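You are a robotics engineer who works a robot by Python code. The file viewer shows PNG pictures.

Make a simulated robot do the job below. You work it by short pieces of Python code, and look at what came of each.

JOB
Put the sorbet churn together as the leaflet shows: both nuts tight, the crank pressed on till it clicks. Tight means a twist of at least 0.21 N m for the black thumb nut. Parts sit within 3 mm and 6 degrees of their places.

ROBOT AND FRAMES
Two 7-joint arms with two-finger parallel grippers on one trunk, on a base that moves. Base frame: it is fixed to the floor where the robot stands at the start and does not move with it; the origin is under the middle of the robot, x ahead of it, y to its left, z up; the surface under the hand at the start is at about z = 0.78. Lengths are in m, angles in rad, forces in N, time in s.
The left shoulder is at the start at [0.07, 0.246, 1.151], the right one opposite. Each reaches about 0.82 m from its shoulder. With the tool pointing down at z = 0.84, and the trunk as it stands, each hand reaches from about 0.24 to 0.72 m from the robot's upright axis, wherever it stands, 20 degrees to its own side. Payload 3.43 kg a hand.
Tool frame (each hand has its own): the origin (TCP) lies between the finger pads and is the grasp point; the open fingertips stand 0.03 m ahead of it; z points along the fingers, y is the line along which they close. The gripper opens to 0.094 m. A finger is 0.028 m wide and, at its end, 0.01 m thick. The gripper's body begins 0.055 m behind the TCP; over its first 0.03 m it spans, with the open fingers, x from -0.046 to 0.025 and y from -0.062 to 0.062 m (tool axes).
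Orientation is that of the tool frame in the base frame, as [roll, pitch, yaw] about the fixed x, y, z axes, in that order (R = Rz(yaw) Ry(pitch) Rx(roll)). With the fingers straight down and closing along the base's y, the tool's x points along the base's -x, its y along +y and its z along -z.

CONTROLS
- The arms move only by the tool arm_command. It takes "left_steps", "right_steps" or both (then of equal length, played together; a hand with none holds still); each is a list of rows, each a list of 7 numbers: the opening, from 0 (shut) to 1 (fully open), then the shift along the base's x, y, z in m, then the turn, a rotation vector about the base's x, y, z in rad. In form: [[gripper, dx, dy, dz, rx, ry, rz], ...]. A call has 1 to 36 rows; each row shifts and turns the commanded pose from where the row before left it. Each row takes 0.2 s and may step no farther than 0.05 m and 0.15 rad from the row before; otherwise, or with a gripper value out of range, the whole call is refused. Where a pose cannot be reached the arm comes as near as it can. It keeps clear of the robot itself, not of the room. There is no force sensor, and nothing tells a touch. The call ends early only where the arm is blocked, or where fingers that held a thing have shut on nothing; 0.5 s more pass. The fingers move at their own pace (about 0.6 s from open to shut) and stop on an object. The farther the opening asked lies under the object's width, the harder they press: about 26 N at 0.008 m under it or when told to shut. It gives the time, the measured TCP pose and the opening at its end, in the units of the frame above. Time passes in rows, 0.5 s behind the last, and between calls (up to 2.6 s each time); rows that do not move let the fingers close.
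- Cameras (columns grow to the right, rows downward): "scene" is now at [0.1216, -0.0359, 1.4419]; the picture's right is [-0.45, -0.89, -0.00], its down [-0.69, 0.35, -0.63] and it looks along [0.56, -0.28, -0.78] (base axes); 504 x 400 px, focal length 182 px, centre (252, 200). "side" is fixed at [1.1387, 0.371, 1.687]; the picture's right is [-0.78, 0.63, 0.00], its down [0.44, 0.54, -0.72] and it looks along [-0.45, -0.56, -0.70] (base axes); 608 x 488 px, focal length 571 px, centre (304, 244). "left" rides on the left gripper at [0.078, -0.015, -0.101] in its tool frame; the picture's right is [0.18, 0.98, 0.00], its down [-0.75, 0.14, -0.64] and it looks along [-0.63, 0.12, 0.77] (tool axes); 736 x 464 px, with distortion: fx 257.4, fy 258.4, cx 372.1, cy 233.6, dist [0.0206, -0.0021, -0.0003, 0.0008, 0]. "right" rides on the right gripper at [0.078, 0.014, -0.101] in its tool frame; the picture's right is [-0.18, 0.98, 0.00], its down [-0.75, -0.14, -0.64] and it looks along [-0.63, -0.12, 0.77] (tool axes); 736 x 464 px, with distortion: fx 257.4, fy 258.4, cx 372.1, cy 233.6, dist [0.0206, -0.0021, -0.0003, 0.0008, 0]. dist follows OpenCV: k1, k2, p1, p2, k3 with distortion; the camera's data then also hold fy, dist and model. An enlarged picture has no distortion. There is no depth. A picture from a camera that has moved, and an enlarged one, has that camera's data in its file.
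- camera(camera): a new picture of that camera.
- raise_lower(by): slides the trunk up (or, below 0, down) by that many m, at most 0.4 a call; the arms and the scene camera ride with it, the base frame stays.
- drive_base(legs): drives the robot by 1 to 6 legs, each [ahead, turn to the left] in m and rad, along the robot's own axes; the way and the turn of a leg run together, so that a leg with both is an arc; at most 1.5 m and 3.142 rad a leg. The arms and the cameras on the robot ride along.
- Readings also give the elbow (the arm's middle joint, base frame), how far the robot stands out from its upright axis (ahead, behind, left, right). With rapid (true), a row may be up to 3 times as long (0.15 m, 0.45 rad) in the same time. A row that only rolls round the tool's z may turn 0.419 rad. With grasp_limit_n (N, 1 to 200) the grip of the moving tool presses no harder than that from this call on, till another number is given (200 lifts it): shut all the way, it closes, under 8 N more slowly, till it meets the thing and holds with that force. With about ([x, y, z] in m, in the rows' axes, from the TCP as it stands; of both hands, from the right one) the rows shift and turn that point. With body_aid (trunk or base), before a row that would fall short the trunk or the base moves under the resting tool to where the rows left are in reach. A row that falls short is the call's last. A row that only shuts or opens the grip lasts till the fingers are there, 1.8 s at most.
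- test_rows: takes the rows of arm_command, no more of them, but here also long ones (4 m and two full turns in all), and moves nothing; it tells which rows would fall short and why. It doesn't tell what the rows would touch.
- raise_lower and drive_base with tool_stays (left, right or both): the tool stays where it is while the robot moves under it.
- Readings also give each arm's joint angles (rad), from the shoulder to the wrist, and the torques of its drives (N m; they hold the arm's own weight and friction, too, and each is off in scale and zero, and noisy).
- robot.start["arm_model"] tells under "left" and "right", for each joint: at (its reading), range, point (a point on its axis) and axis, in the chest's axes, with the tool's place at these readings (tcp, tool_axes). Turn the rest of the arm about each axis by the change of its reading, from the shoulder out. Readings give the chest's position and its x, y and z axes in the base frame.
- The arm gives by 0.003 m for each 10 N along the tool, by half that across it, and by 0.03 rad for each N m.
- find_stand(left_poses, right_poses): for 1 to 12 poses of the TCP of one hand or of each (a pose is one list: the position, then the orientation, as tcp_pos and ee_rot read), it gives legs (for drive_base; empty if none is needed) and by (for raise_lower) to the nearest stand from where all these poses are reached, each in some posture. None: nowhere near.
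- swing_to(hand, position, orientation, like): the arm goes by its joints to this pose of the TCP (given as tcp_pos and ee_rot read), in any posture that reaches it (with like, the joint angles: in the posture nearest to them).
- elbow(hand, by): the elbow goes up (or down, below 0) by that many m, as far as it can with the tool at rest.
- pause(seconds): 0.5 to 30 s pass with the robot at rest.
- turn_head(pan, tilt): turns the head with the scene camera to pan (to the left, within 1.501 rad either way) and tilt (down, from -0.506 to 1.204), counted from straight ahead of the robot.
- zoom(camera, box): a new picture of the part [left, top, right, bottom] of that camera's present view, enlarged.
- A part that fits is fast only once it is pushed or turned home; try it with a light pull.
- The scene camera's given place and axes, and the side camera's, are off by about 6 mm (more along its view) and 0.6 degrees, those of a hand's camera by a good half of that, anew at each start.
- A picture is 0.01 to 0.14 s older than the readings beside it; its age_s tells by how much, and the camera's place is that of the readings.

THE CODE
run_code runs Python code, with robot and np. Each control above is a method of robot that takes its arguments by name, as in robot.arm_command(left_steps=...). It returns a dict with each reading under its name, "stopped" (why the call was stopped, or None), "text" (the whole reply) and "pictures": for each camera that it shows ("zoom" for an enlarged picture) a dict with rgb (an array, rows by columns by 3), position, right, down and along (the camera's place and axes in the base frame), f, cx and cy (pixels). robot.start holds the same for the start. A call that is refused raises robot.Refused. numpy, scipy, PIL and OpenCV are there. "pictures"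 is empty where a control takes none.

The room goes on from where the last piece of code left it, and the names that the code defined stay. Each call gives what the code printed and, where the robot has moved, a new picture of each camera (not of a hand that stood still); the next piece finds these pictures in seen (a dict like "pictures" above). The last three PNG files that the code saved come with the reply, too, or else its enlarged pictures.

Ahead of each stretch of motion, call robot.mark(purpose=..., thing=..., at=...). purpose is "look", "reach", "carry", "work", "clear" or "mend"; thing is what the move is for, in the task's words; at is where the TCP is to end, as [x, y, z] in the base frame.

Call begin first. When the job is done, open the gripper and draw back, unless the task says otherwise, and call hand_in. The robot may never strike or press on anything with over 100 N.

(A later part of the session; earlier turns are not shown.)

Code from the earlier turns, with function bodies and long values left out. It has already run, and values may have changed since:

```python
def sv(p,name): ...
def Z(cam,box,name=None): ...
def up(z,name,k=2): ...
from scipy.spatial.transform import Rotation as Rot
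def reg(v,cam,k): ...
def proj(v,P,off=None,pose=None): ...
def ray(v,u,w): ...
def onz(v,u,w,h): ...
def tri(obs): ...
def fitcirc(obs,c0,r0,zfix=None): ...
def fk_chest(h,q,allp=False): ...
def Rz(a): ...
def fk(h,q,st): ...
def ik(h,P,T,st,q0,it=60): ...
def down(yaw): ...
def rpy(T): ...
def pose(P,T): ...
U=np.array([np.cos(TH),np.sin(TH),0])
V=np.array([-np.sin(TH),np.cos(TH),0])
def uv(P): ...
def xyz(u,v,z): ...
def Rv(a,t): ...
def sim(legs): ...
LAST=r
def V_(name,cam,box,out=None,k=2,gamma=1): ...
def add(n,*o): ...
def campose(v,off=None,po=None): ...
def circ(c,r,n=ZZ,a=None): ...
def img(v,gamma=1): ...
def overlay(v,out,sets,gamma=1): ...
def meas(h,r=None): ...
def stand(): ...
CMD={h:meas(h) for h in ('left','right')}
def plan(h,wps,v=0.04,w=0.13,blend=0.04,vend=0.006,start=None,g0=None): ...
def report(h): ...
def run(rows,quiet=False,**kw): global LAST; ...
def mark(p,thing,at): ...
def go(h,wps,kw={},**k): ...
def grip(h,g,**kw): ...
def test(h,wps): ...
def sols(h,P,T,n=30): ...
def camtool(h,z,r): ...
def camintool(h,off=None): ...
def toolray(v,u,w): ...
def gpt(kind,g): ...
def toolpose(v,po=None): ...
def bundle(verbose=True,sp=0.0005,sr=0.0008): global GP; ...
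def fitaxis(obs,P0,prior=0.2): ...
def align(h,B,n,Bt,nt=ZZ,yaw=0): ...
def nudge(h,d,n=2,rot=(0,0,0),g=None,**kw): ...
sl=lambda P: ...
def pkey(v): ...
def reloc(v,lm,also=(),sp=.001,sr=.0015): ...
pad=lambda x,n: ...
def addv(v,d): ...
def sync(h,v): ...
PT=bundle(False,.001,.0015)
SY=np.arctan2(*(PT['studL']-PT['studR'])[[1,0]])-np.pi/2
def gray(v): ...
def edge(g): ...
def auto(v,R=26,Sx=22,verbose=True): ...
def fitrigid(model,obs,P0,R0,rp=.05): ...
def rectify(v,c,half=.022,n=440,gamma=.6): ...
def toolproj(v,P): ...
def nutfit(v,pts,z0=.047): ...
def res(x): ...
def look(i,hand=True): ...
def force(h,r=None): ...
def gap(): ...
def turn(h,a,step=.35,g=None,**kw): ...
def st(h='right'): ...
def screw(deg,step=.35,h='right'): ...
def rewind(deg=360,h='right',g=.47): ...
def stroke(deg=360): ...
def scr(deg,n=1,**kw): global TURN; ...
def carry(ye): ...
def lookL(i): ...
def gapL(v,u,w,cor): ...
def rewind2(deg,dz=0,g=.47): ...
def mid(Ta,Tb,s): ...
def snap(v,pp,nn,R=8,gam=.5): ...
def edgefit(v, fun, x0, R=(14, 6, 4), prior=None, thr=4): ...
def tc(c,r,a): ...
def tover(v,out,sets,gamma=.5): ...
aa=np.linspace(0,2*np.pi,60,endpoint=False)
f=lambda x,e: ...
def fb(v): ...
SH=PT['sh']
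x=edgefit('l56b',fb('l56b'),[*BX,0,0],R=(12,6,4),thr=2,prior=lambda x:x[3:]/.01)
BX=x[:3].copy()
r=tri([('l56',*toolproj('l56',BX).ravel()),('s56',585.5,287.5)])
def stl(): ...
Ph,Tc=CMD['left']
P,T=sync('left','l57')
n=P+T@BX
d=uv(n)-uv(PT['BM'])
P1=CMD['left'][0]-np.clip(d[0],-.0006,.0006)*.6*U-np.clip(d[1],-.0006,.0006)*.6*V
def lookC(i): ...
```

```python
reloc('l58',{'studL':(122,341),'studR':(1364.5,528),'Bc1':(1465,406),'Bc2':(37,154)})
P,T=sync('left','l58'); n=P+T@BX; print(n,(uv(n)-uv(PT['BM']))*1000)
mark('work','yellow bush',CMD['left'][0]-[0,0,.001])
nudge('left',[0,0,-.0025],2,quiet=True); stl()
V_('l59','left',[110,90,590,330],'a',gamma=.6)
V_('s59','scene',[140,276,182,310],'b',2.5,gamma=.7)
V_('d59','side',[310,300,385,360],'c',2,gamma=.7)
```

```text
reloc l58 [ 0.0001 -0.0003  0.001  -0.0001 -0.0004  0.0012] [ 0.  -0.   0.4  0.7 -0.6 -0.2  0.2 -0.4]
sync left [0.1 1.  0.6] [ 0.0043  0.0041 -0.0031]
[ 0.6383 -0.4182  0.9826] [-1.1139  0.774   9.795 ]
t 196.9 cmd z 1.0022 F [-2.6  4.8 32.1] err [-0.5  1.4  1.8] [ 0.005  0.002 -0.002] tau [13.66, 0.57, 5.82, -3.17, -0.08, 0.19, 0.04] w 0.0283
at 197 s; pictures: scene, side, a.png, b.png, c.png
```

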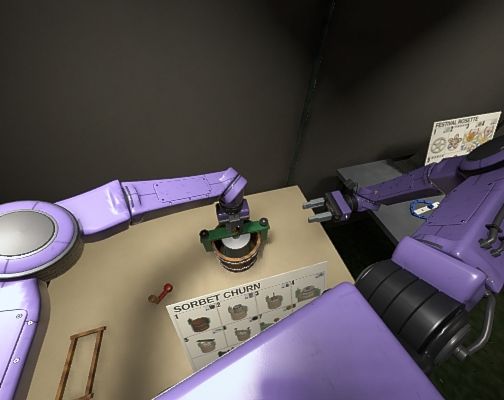

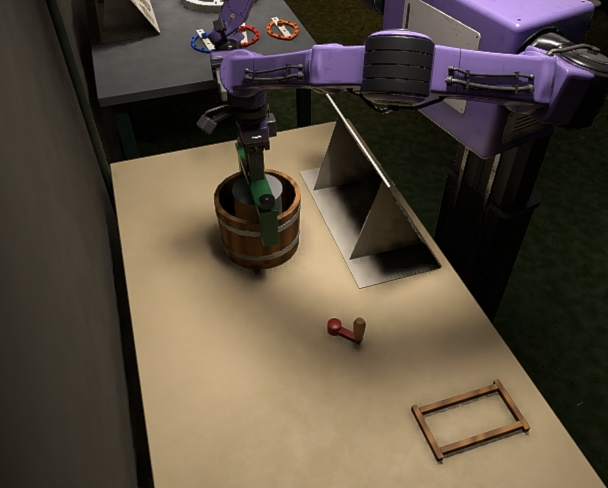

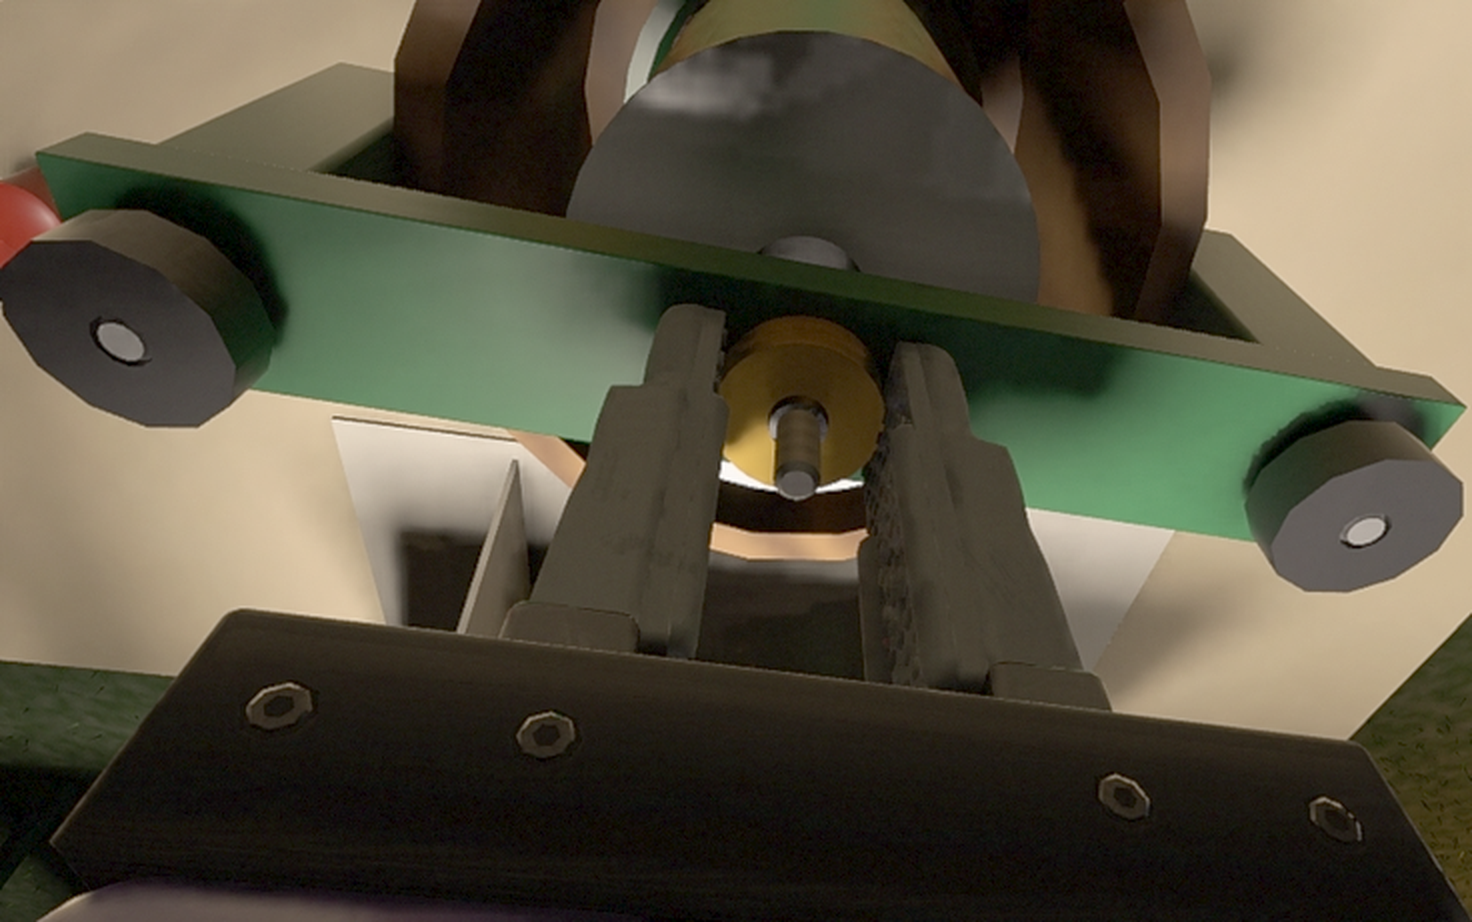

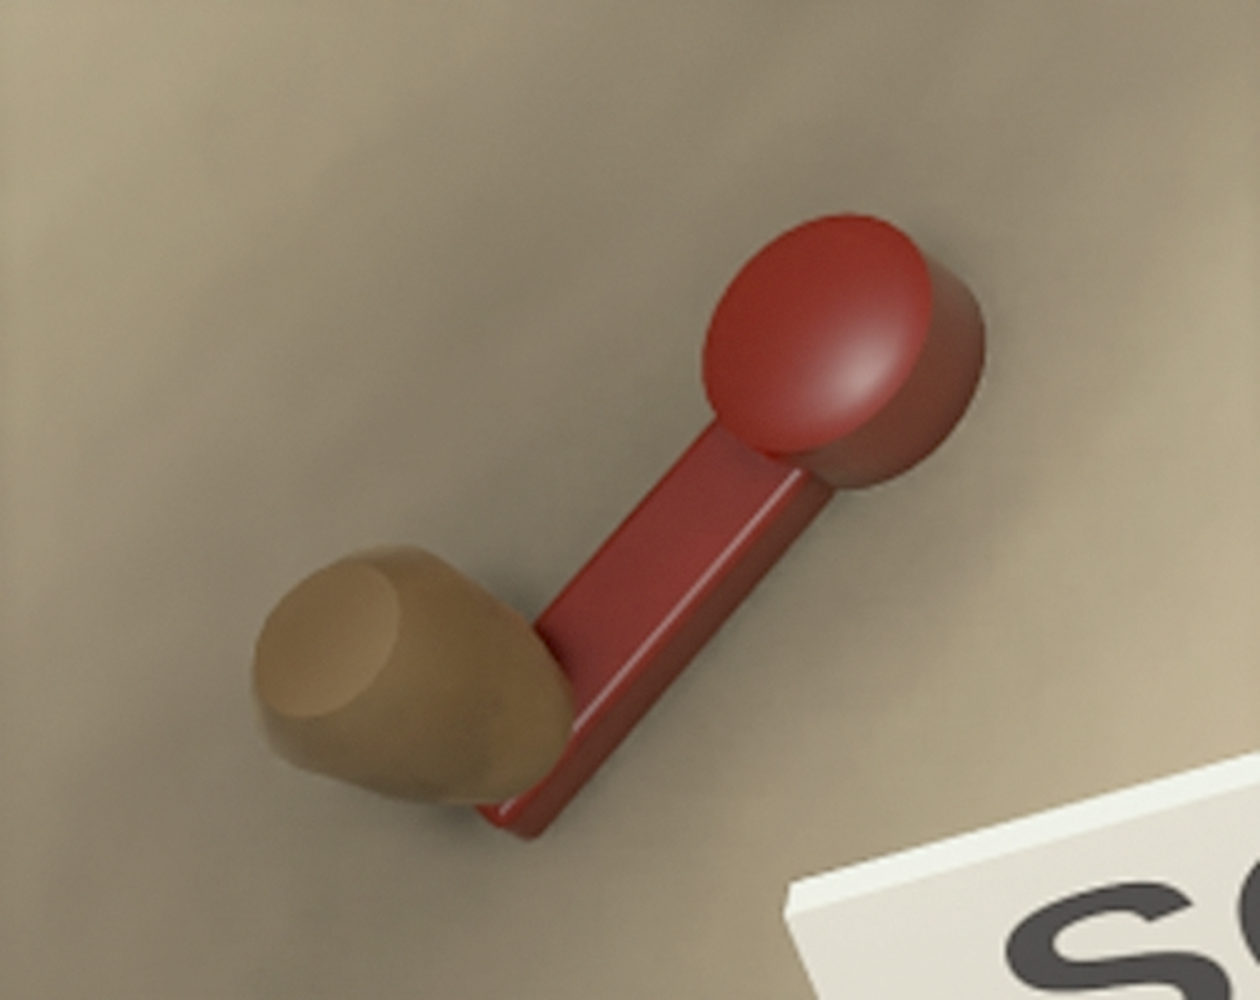

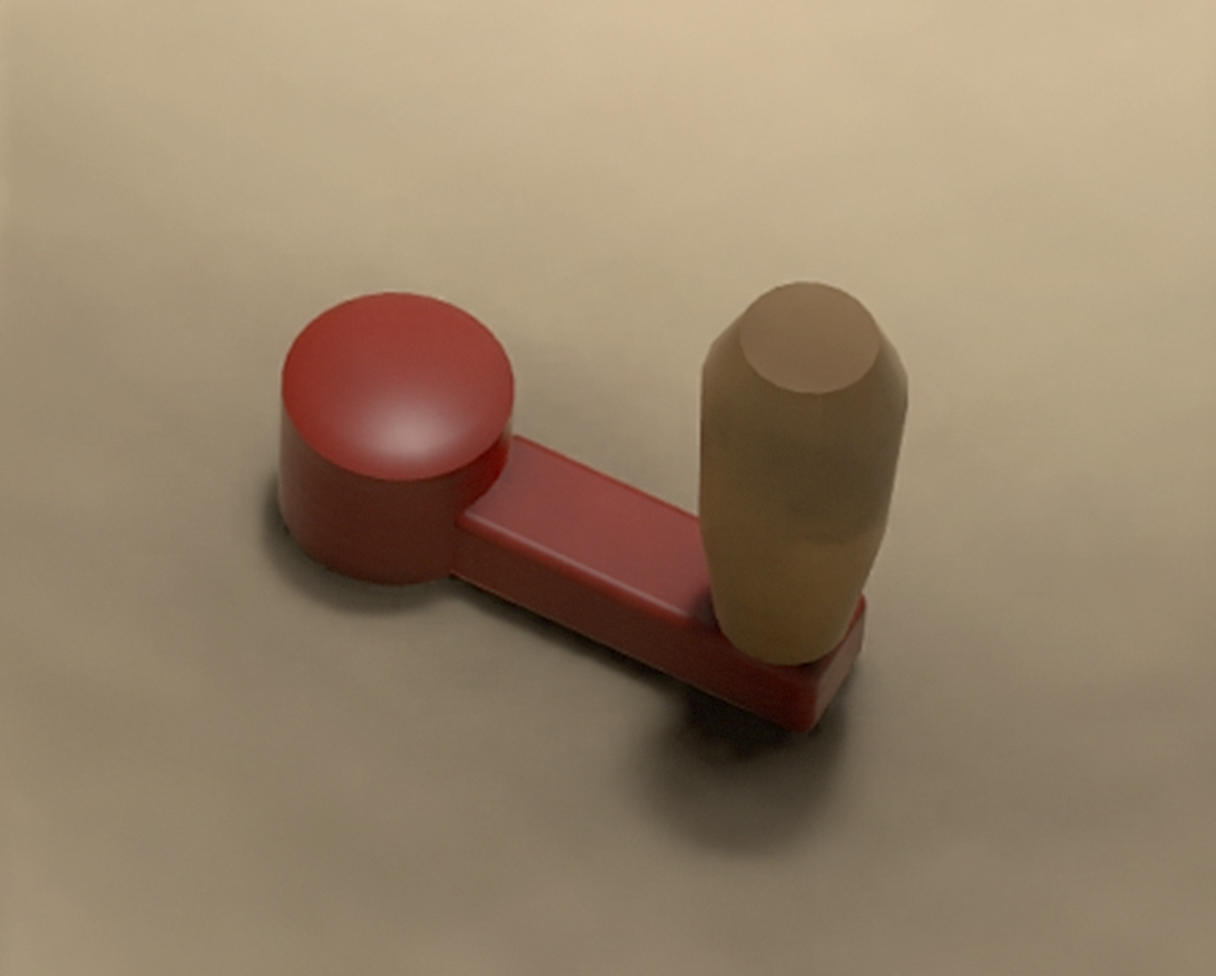

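```python
R_={}
for nm,a,b in [('hub',(817,334),(398,386)),('knob',(326,638),(809.5,337)),('e0',(803,469),(517,436)),('e1',(501,823),(864,597))]:
    r=tri([('s59',*a),('d59',*b)]); R_[nm]=r[0]; print(nm,r)
d=R_['knob']-R_['hub']; print(np.degrees(np.arctan2(d[1],d[0])),np.linalg.norm(d[:2]),d)
d=R_['e1']-R_['e0']; print(np.degrees(np.arctan2(d[1],d[0])),d, np.degrees(np.arctan2(d[2],np.linalg.norm(d[:2]))))
def hubm(x,e,arc):
    Rm=Rot.from_rotvec([x[3],x[4],0]).as_matrix()
    return np.vstack([tc([0,0,0],x[5],aa+e),tc([0,0,-x[6]],x[5],arc+e)])@Rm.T+x[:3]
for v,arc in [('d59',np.linspace(-.5,1.1,20)),('s59',np.linspace(2.6,4.4,20))]:
    x=edgefit(v,lambda x,e:proj(v,hubm(x,e,arc)),[*R_['hub'],0,0,.013,.020],R=(16,8,5),thr=3,prior=lambda x:[(x[2]-R_['hub'][2])/1e-5]); print(v,x)
    overlay(v,'a' if v=='d59' else 'b',[hubm(x,0,arc)],.7)
```

```text
hub (array([ 0.673 , -0.1262,  0.8002]), [np.float64(0.12), np.float64(0.12)])
knob (array([ 0.655 , -0.0776,  0.8436]), [np.float64(0.08), np.float64(0.08)])
e0 (array([ 0.6623, -0.117 ,  0.7911]), [np.float64(0.33), np.float64(0.33)])
e1 (array([ 0.6457, -0.0735,  0.7905]), [np.float64(0.1), np.float64(0.1)])
110.38665451875998 0.05179097093932313 [-0.018   0.0485  0.0434]
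110.8895141436815 [-0.0166  0.0435 -0.0006] -0.7879754033524727
n 80 / 80 med 0.24
d59 [ 0.6731 -0.1263  0.8002 -0.0054  0.0017  0.0139  0.021 ]
n 80 / 80 med 0.26
s59 [ 0.6732 -0.1262  0.8002 -0.0061  0.0072  0.0139  0.0203]
at 197 s; pictures: a.png, b.png
```

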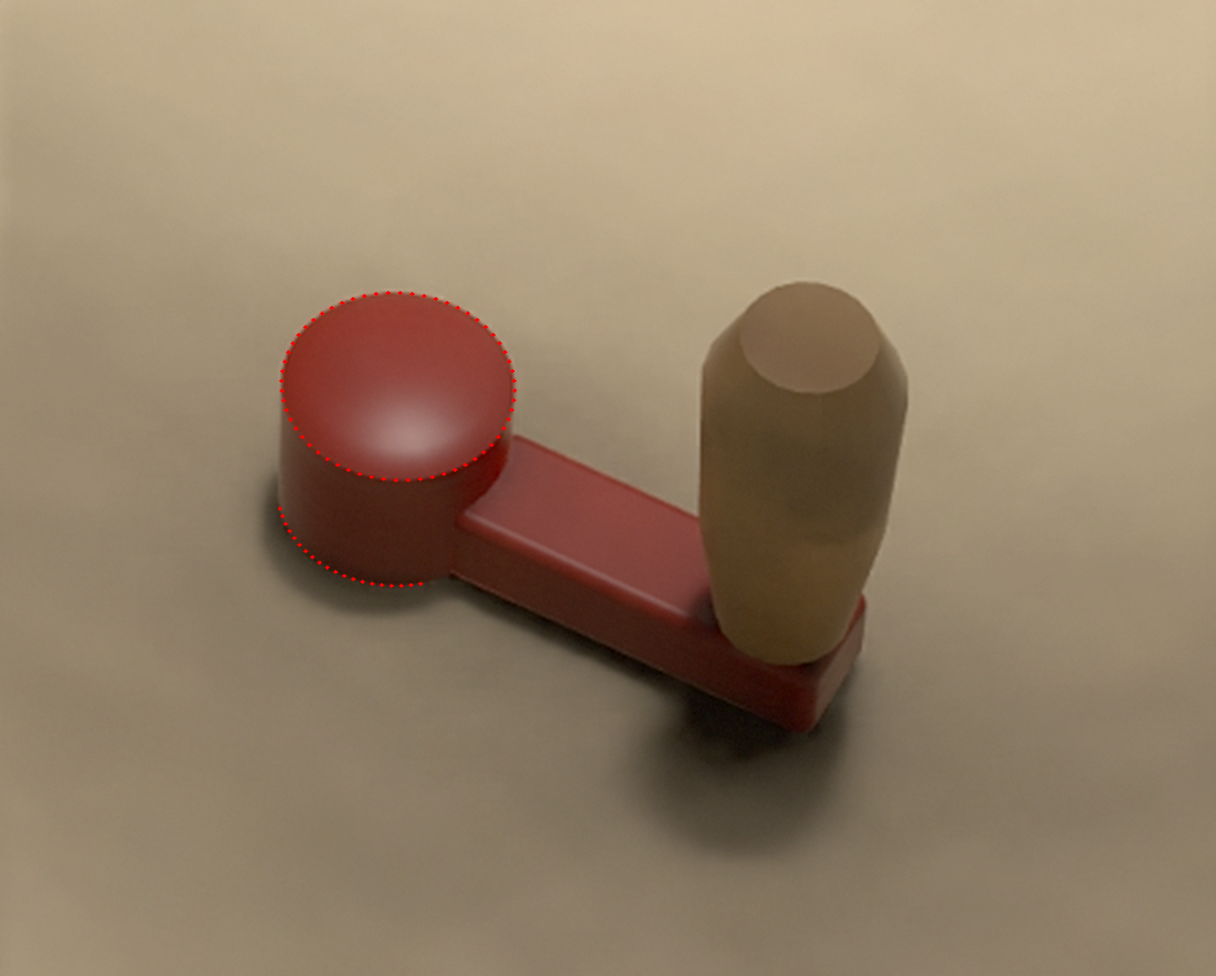

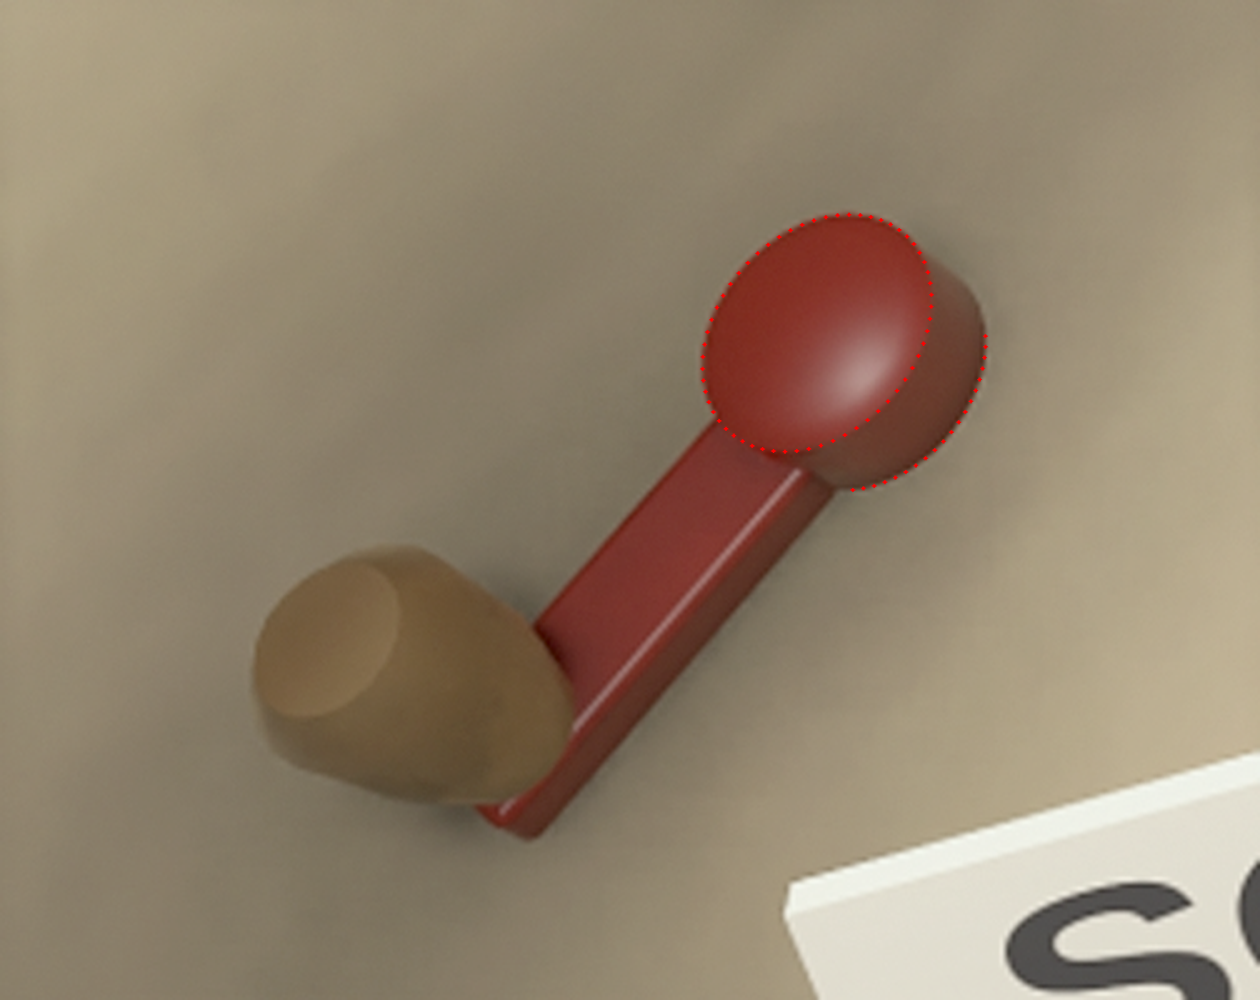

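```python
HB=np.array([.6731,-.1262,.8002]); yk=np.radians(110.5); Tk=down(yk)
P0,T0=CMD['left']
w=[(P0+[0,0,.058],None,None),(xyz(.70,.07,1.055),mid(T0,Tk,.6),None),(HB+[0,0,.15],Tk,None),(HB+[0,0,.043],Tk,None)]
rows,poses=plan('left',w,g0=.5); t=robot.test_rows(left_steps=rows+[[.5,0,0,-.03,0,0,0]])['text']; print(len(rows),t); assert 'every row' in t
print(np.array([uv(p) for p,_ in poses]).round(3))
mark('reach','crank',HB+[0,0,.013])
run({'left':[[.5,0,0,0,0,0,0]]+rows})
V_('l60','left',[270,120,480,280],'a',gamma=.6)
V_('r60','right',[305,25,435,130],'b',gamma=.6)
V_('s60','scene',[192,200,282,275],'c',2.5,gamma=.7)
```

```text
16 every row is in reach
[[ 0.746 -0.165  1.016]
 [ 0.746 -0.162  1.039]
 [ 0.742 -0.143  1.057]
 [ 0.735 -0.107  1.059]
 [ 0.727 -0.067  1.058]
 [ 0.719 -0.028  1.057]
 [ 0.712  0.011  1.056]
 [ 0.704  0.049  1.054]
 [ 0.696  0.077  1.036]
 [ 0.687  0.096  1.003]
 [ 0.679  0.112  0.968]
 [ 0.674  0.121  0.931]
 [ 0.674  0.122  0.897]
 [ 0.674  0.122  0.871]
 [ 0.674  0.122  0.853]
 [ 0.674  0.122  0.843]]
left t 201.0 stop None P [ 0.6755 -0.1254  0.8428] err mm [ 2.4  0.8 -0.4] rot err [ 0.001 -0.001 -0.001] w 0.0474 
   q [1.731, 0.539, 0.714, 1.859, 1.234, 0.925, 0.007] tau [14.84, -1.42, 6.22, -0.59, -0.25, 0.08, 0.1] elbow uv [0.543 0.321 1.27 ] chest 1.2514
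at 201 s; pictures: scene, left, side, a.png, b.png, c.png
```

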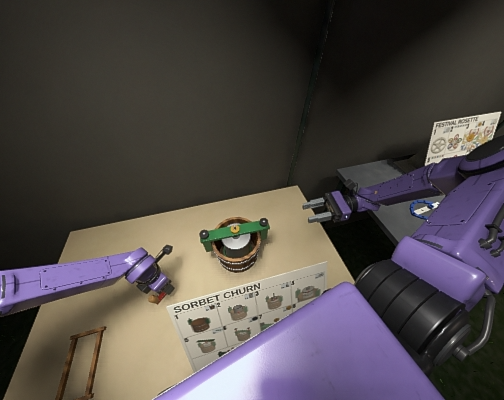

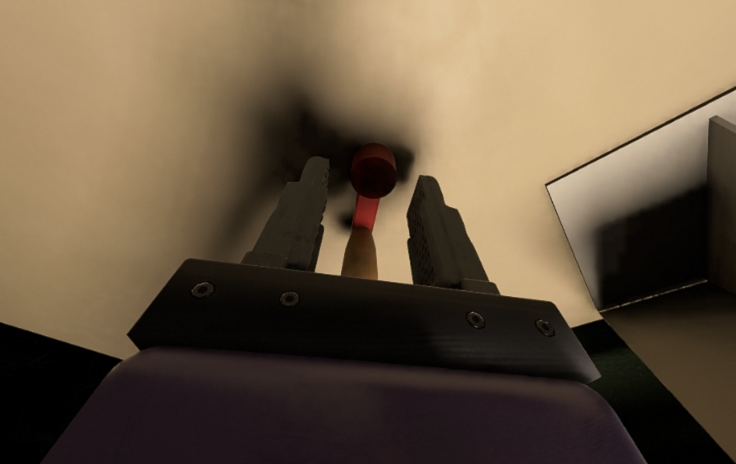

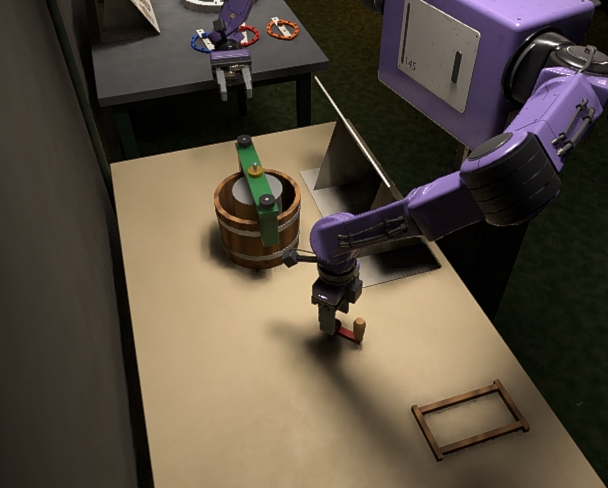

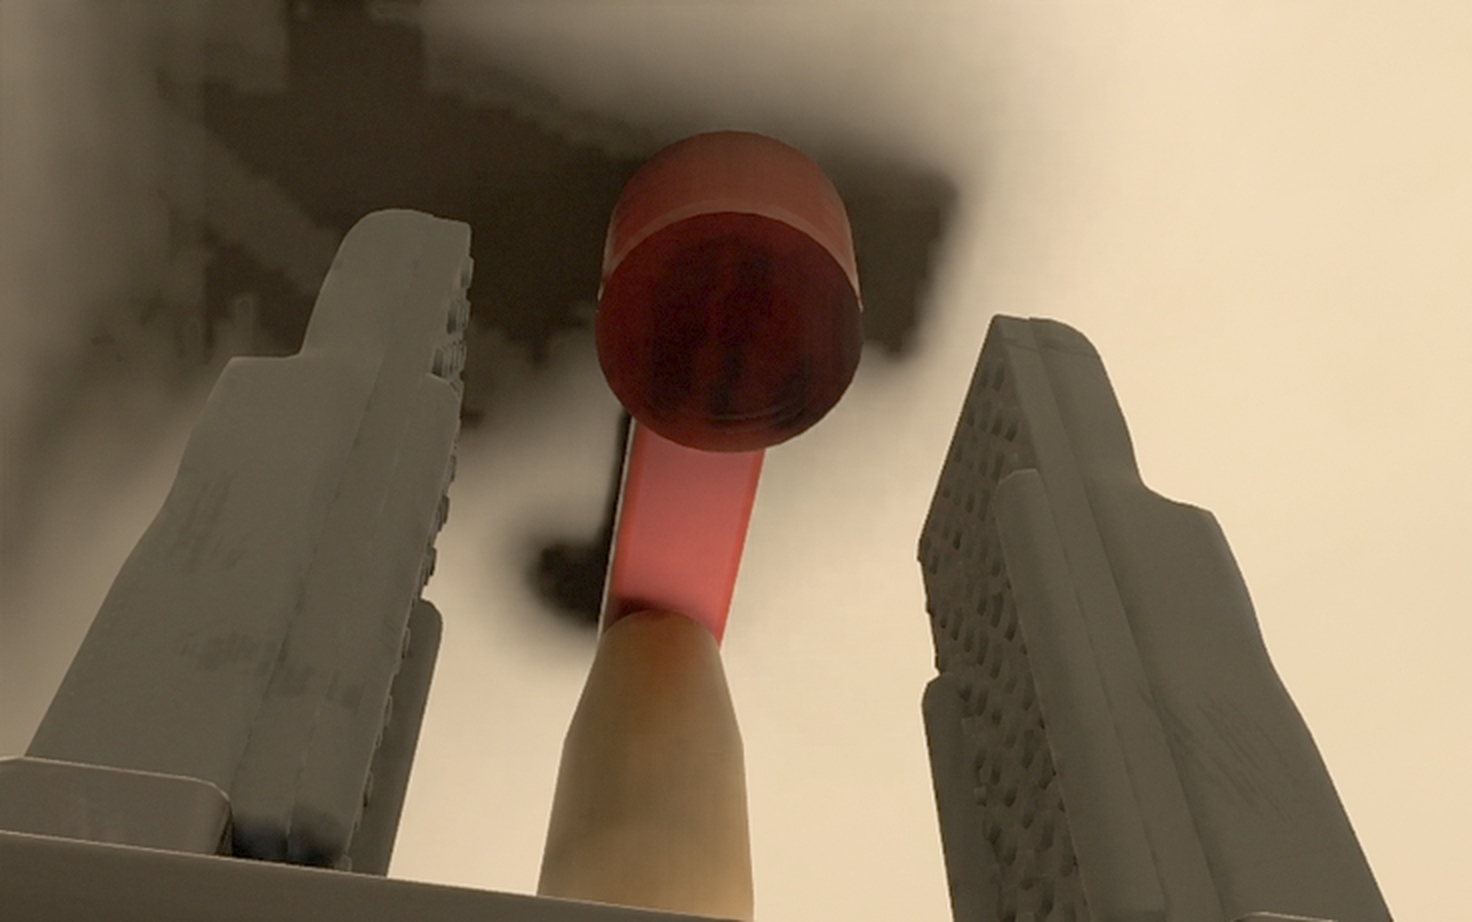

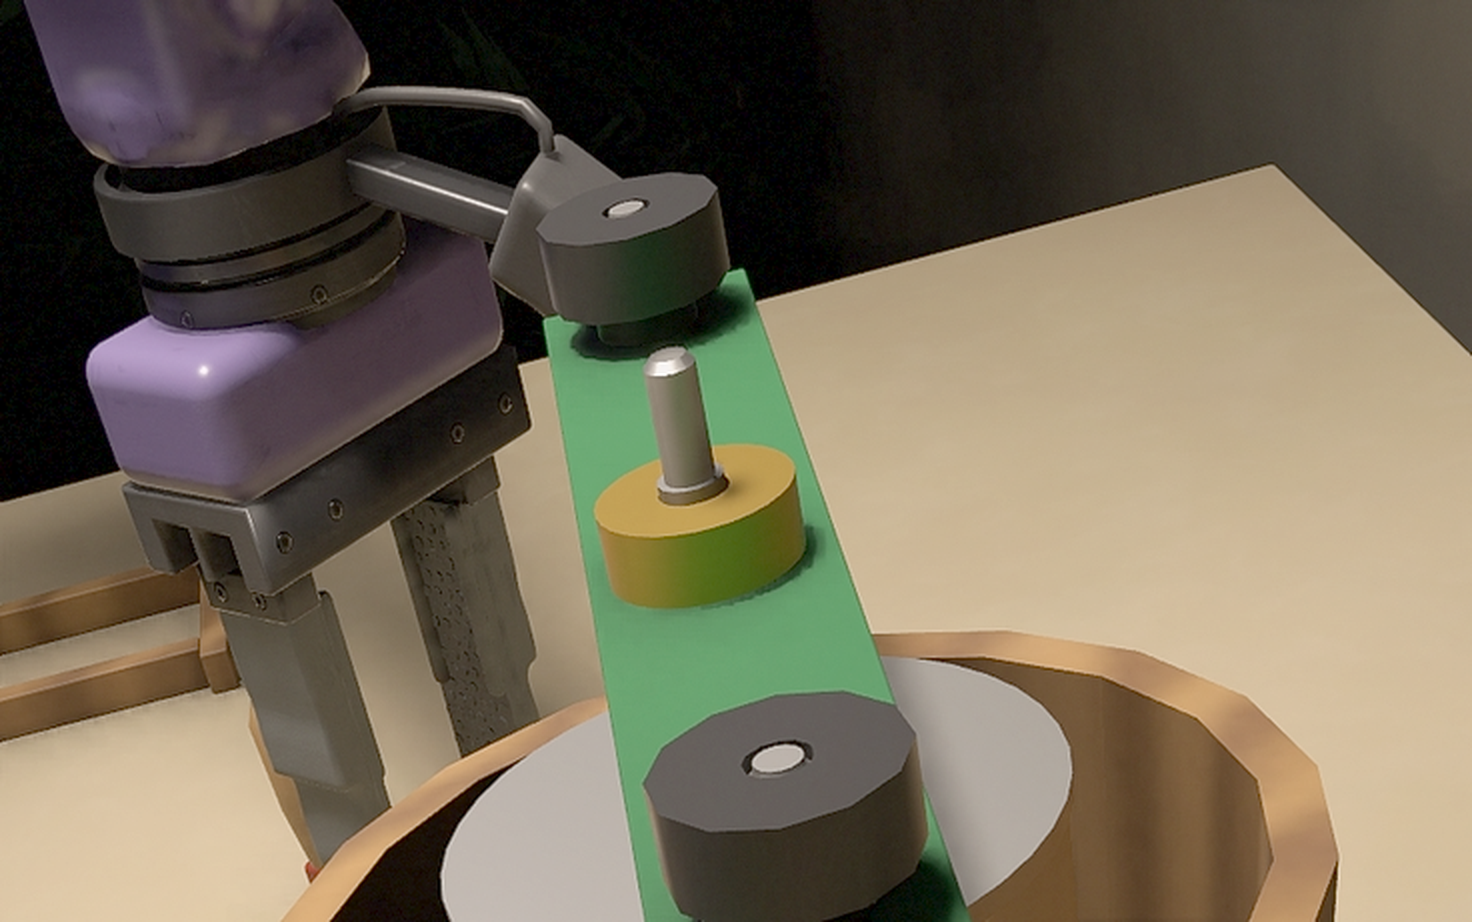

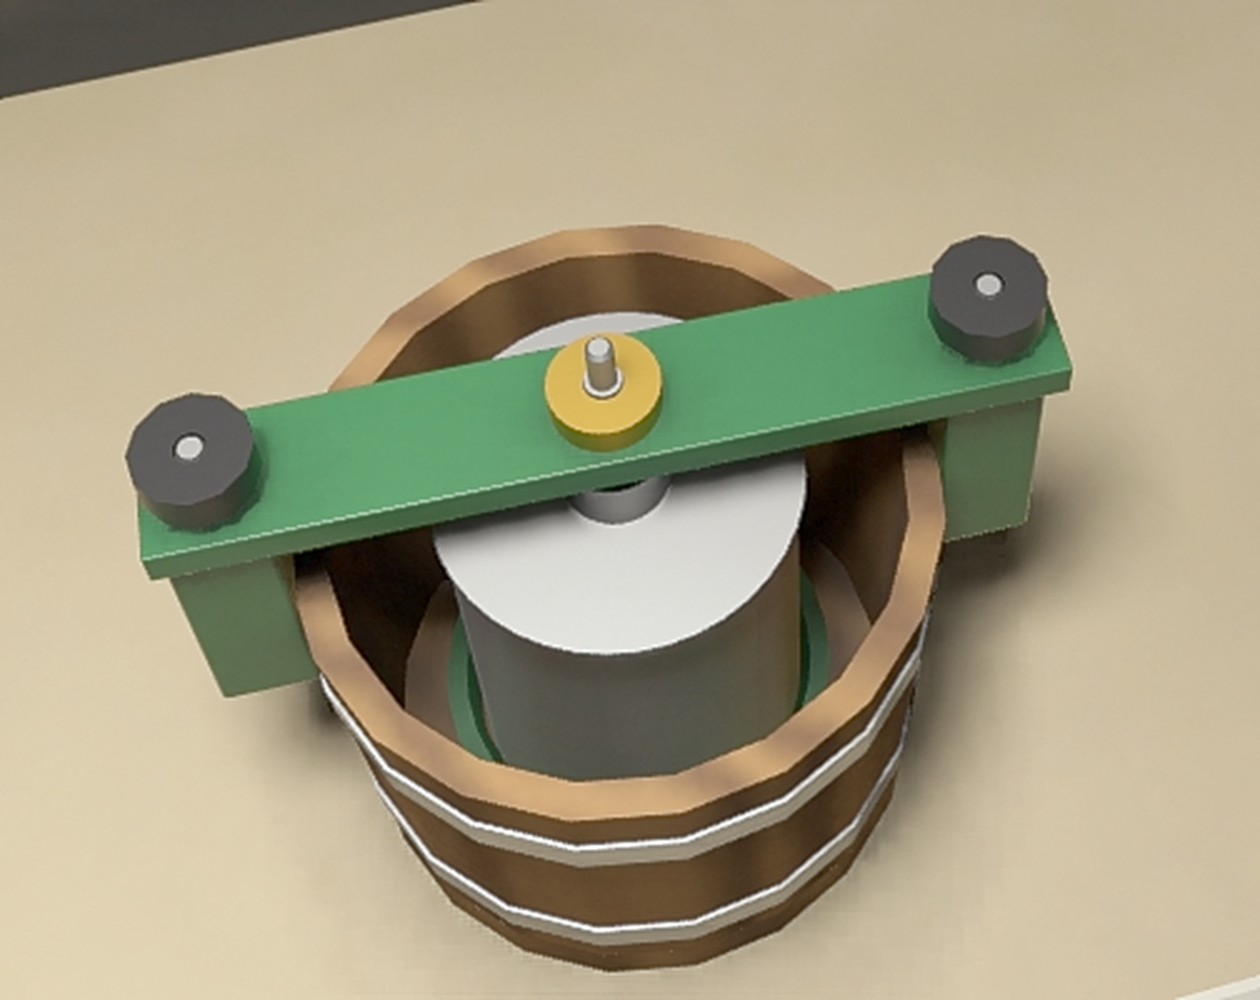

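```python
def fh(v,full=False):
    top=aa if full else np.r_[np.linspace(-.9,.9,22),np.linspace(2.4,3.9,22)]
    return lambda x,e: toolproj(v,np.vstack([tc([0,0,0],.01395,top+e),tc([0,0,.020],.01395,np.linspace(-.8,.7,18)+e)])@Rot.from_rotvec([x[3],x[4],0]).as_matrix().T+x[:3])
x=edgefit('l60',fh('l60',True),[0,.001,.043,0,0],R=(14,6,3),thr=3,prior=lambda x:x[3:]/.003); print(x*1000)
tover('l60','b',[fh('l60',True)(x,0)],.5)
P,T=toolpose('l60'); print(P+T@x[:3],HB)
assert np.abs(x[:2]).max()<.004 and abs(x[2]-.043)<.002
P,T=CMD['left']; Pg=P+T@(x[:3]-[0,0,.0135])
go('left',[(Pg+[0,0,.012],None,None),(Pg,None,None)],v=.015,blend=.005); grip('left',0)
V_('l61','left',[270,120,480,280])
x=edgefit('l61',fh('l61'),[0,0,.0135,0,0],R=(14,6,3),thr=3,prior=lambda x:x[3:]/.01); print(x*1000)
tover('l61','a',[fh('l61')(x,0)],.5)
```

```text
n 78 / 78 med 0.36
[ 0.3302  1.7717 42.3462  1.967  21.0037]
[ 0.6725 -0.1264  0.801 ] [ 0.6731 -0.1262  0.8002]
left t 202.1 stop None P [ 0.6714 -0.1261  0.8147] err mm [-0.2  1.   0.3] rot err [ 0.001 -0.001 -0.001] w 0.0474 
   q [1.656, 0.508, 0.709, 1.801, 1.199, 0.881, 0.044] tau [14.76, -1.48, 5.95, -0.69, -0.14, 0.08, 0.03] elbow uv [0.548 0.313 1.253] chest 1.2514
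left t 203.2 stop None P [ 0.6712 -0.1257  0.8144] err mm [-0.4  1.4  0. ] rot err [ 0.003 -0.    -0.001] w 0.0273 
   q [1.655, 0.506, 0.707, 1.799, 1.199, 0.883, 0.044] tau [14.99, -1.55, 6.22, -0.62, -0.23, 0.08, 0.04] elbow uv [0.548 0.313 1.253] chest 1.2514
n 62 / 62 med 0.3
[ 0.5308 -0.1507 12.9806  4.5629 30.0257]
at 203 s; pictures: scene, left, side, b.png, a.png
```

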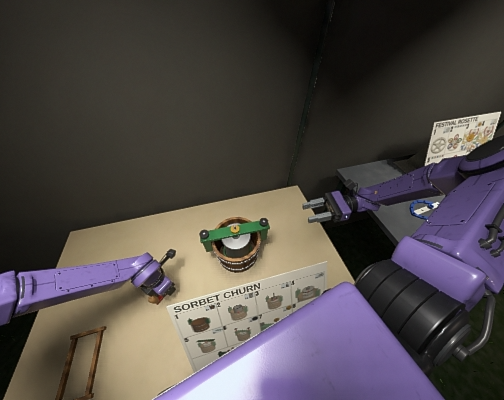

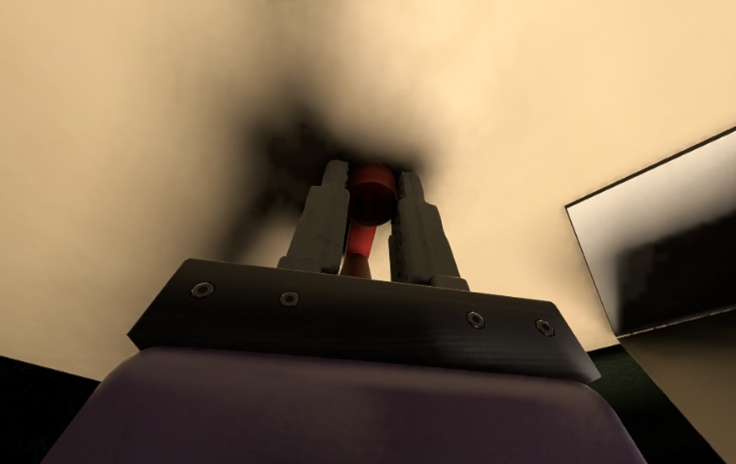

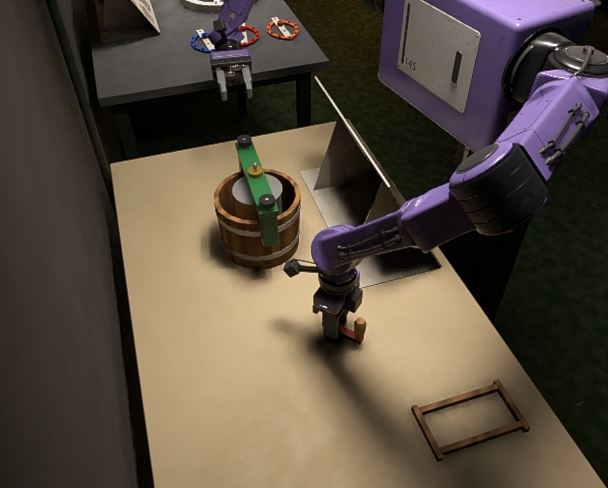

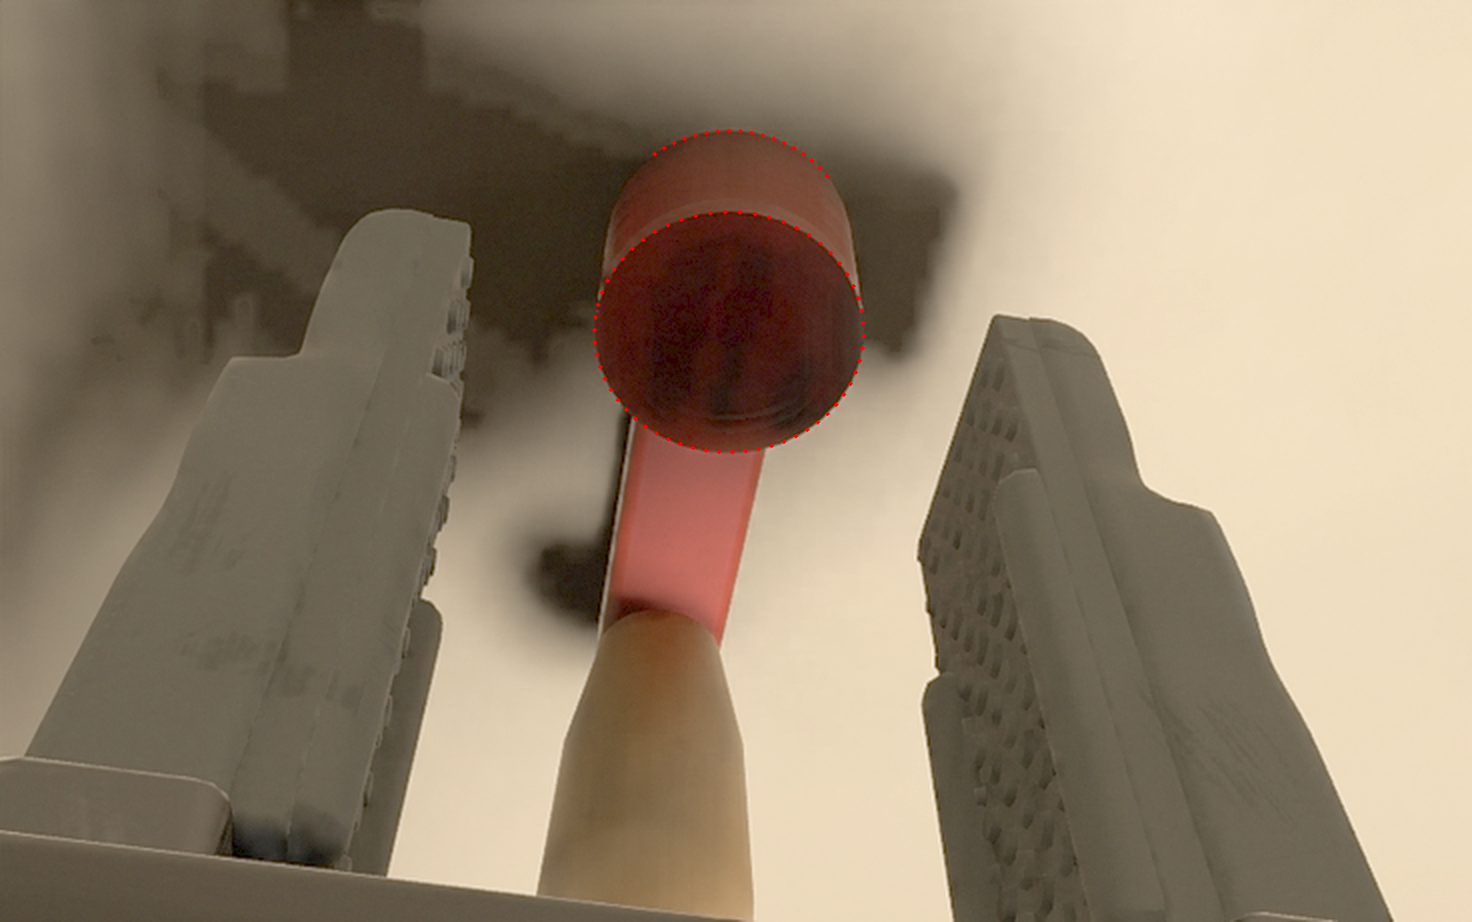

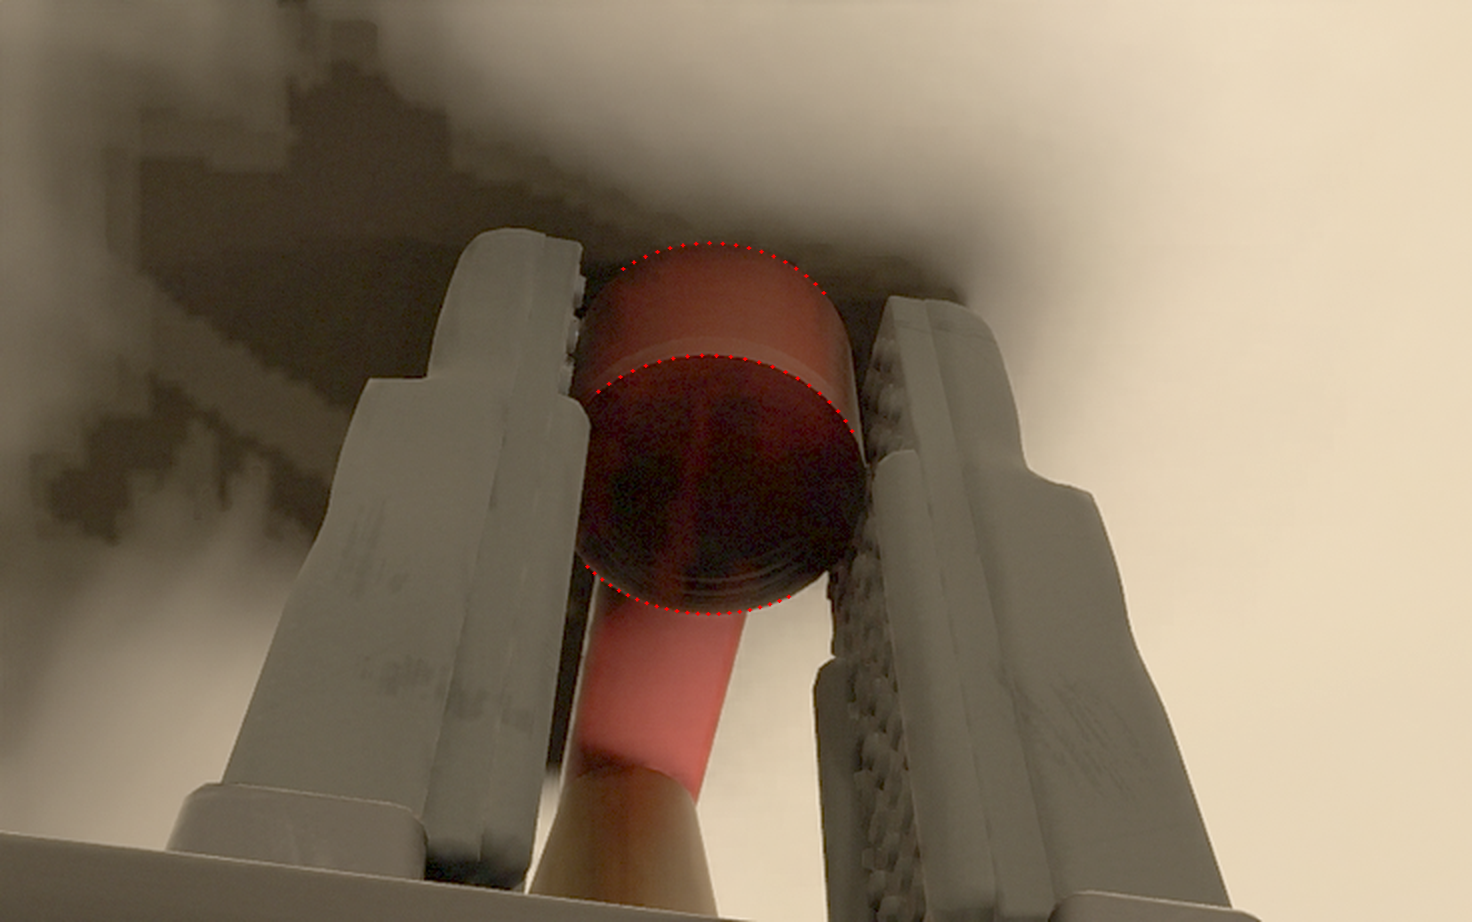

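```python
reloc('r60',{'studL':(625,208.5),'studR':(777.5,758),'Bc2':(745,269),'Bc3':(543,319)})
reloc('s60',{'studL':(189,447),'studR':(988.5,284.5),'Bc3':(141.5,559),'Bc4':(1071,369)})
print(tri([('r60',669,355.5),('s60',599,347.5)]), onz('s60',599,347.5,1.0007))
SH=PT['sh']=0.5*(SH+onz('s60',599,347.5,1.0007))
HX=x[:3].copy(); HR=Rv([0,1,0],.018)
yp=SY+np.pi/2+np.pi-np.radians(38); print(np.degrees(yp))
Tp=down(yp)@HR.T; Ph=SH+[0,0,.0065+.020]-Tp@HX
Pg,Tk=CMD['left']
w=[(Pg+[0,0,.07],mid(Tk,Tp,.04),None),(xyz(.69,.10,1.05),mid(Tk,Tp,.45),None),(xyz(.735,-.07,1.075),mid(Tk,Tp,.82),None),(np.r_[Ph[:2],1.07],Tp,None),(Ph,Tp,None)]
rows,poses=plan('left',w,w=.145); t=robot.test_rows(left_steps=rows+[[0,0,0,-.02,0,0,0]]*2+[[0,0,0,0,0,0,.14]]*5)['text']; print(len(rows),t); assert 'every row' in t
mark('carry','crank',Ph-[0,0,.022])
run({'left':rows}); stl()
V_('l62','left',[110,30,630,330],'a',gamma=.6)
V_('r62','right',[295,5,445,130],'b',gamma=.6)
V_('s62','scene',[192,200,282,275],'c',2.5,gamma=.7)
```

```text
reloc r60 [-0.0006  0.0012  0.0002  0.0008 -0.0001  0.0004] [ 1.1 -1.4 -0.3  0.6 -1.6  0.1  0.8  0.6]
reloc s60 [ 0.0002  0.0002  0.0006 -0.0001  0.0003 -0.0001] [ 0.3 -0.3 -0.3  0.3  0.2  0.3 -0.2 -0.2]
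(array([ 0.6387, -0.4184,  1.0005]), [np.float64(0.22), np.float64(0.22)]) [ 0.6384 -0.4183  1.0007]
209.2781691227752
18 every row is in reach
left t 207.4 stop None P [ 0.6395 -0.4188  1.0412] err mm [ 1.1 -0.2  1. ] rot err [ 0.001 -0.001  0.003] w 0.0273 
   q [1.901, -0.166, 1.159, 1.325, 1.628, 1.447, 1.602] tau [16.51, 2.79, 7.4, -3.6, -0.23, 0.11, 0.09] elbow uv [0.593 0.12  1.329] chest 1.251
t 207.4 cmd z 1.0402 F [-4.1 10.4 40.5] err [ 1.1 -0.2  1. ] [ 0.001 -0.001  0.003] tau [16.51, 2.79, 7.4, -3.6, -0.23, 0.11, 0.09] w 0.0273
at 207 s; pictures: scene, left, side, a.png, b.png, c.png
```

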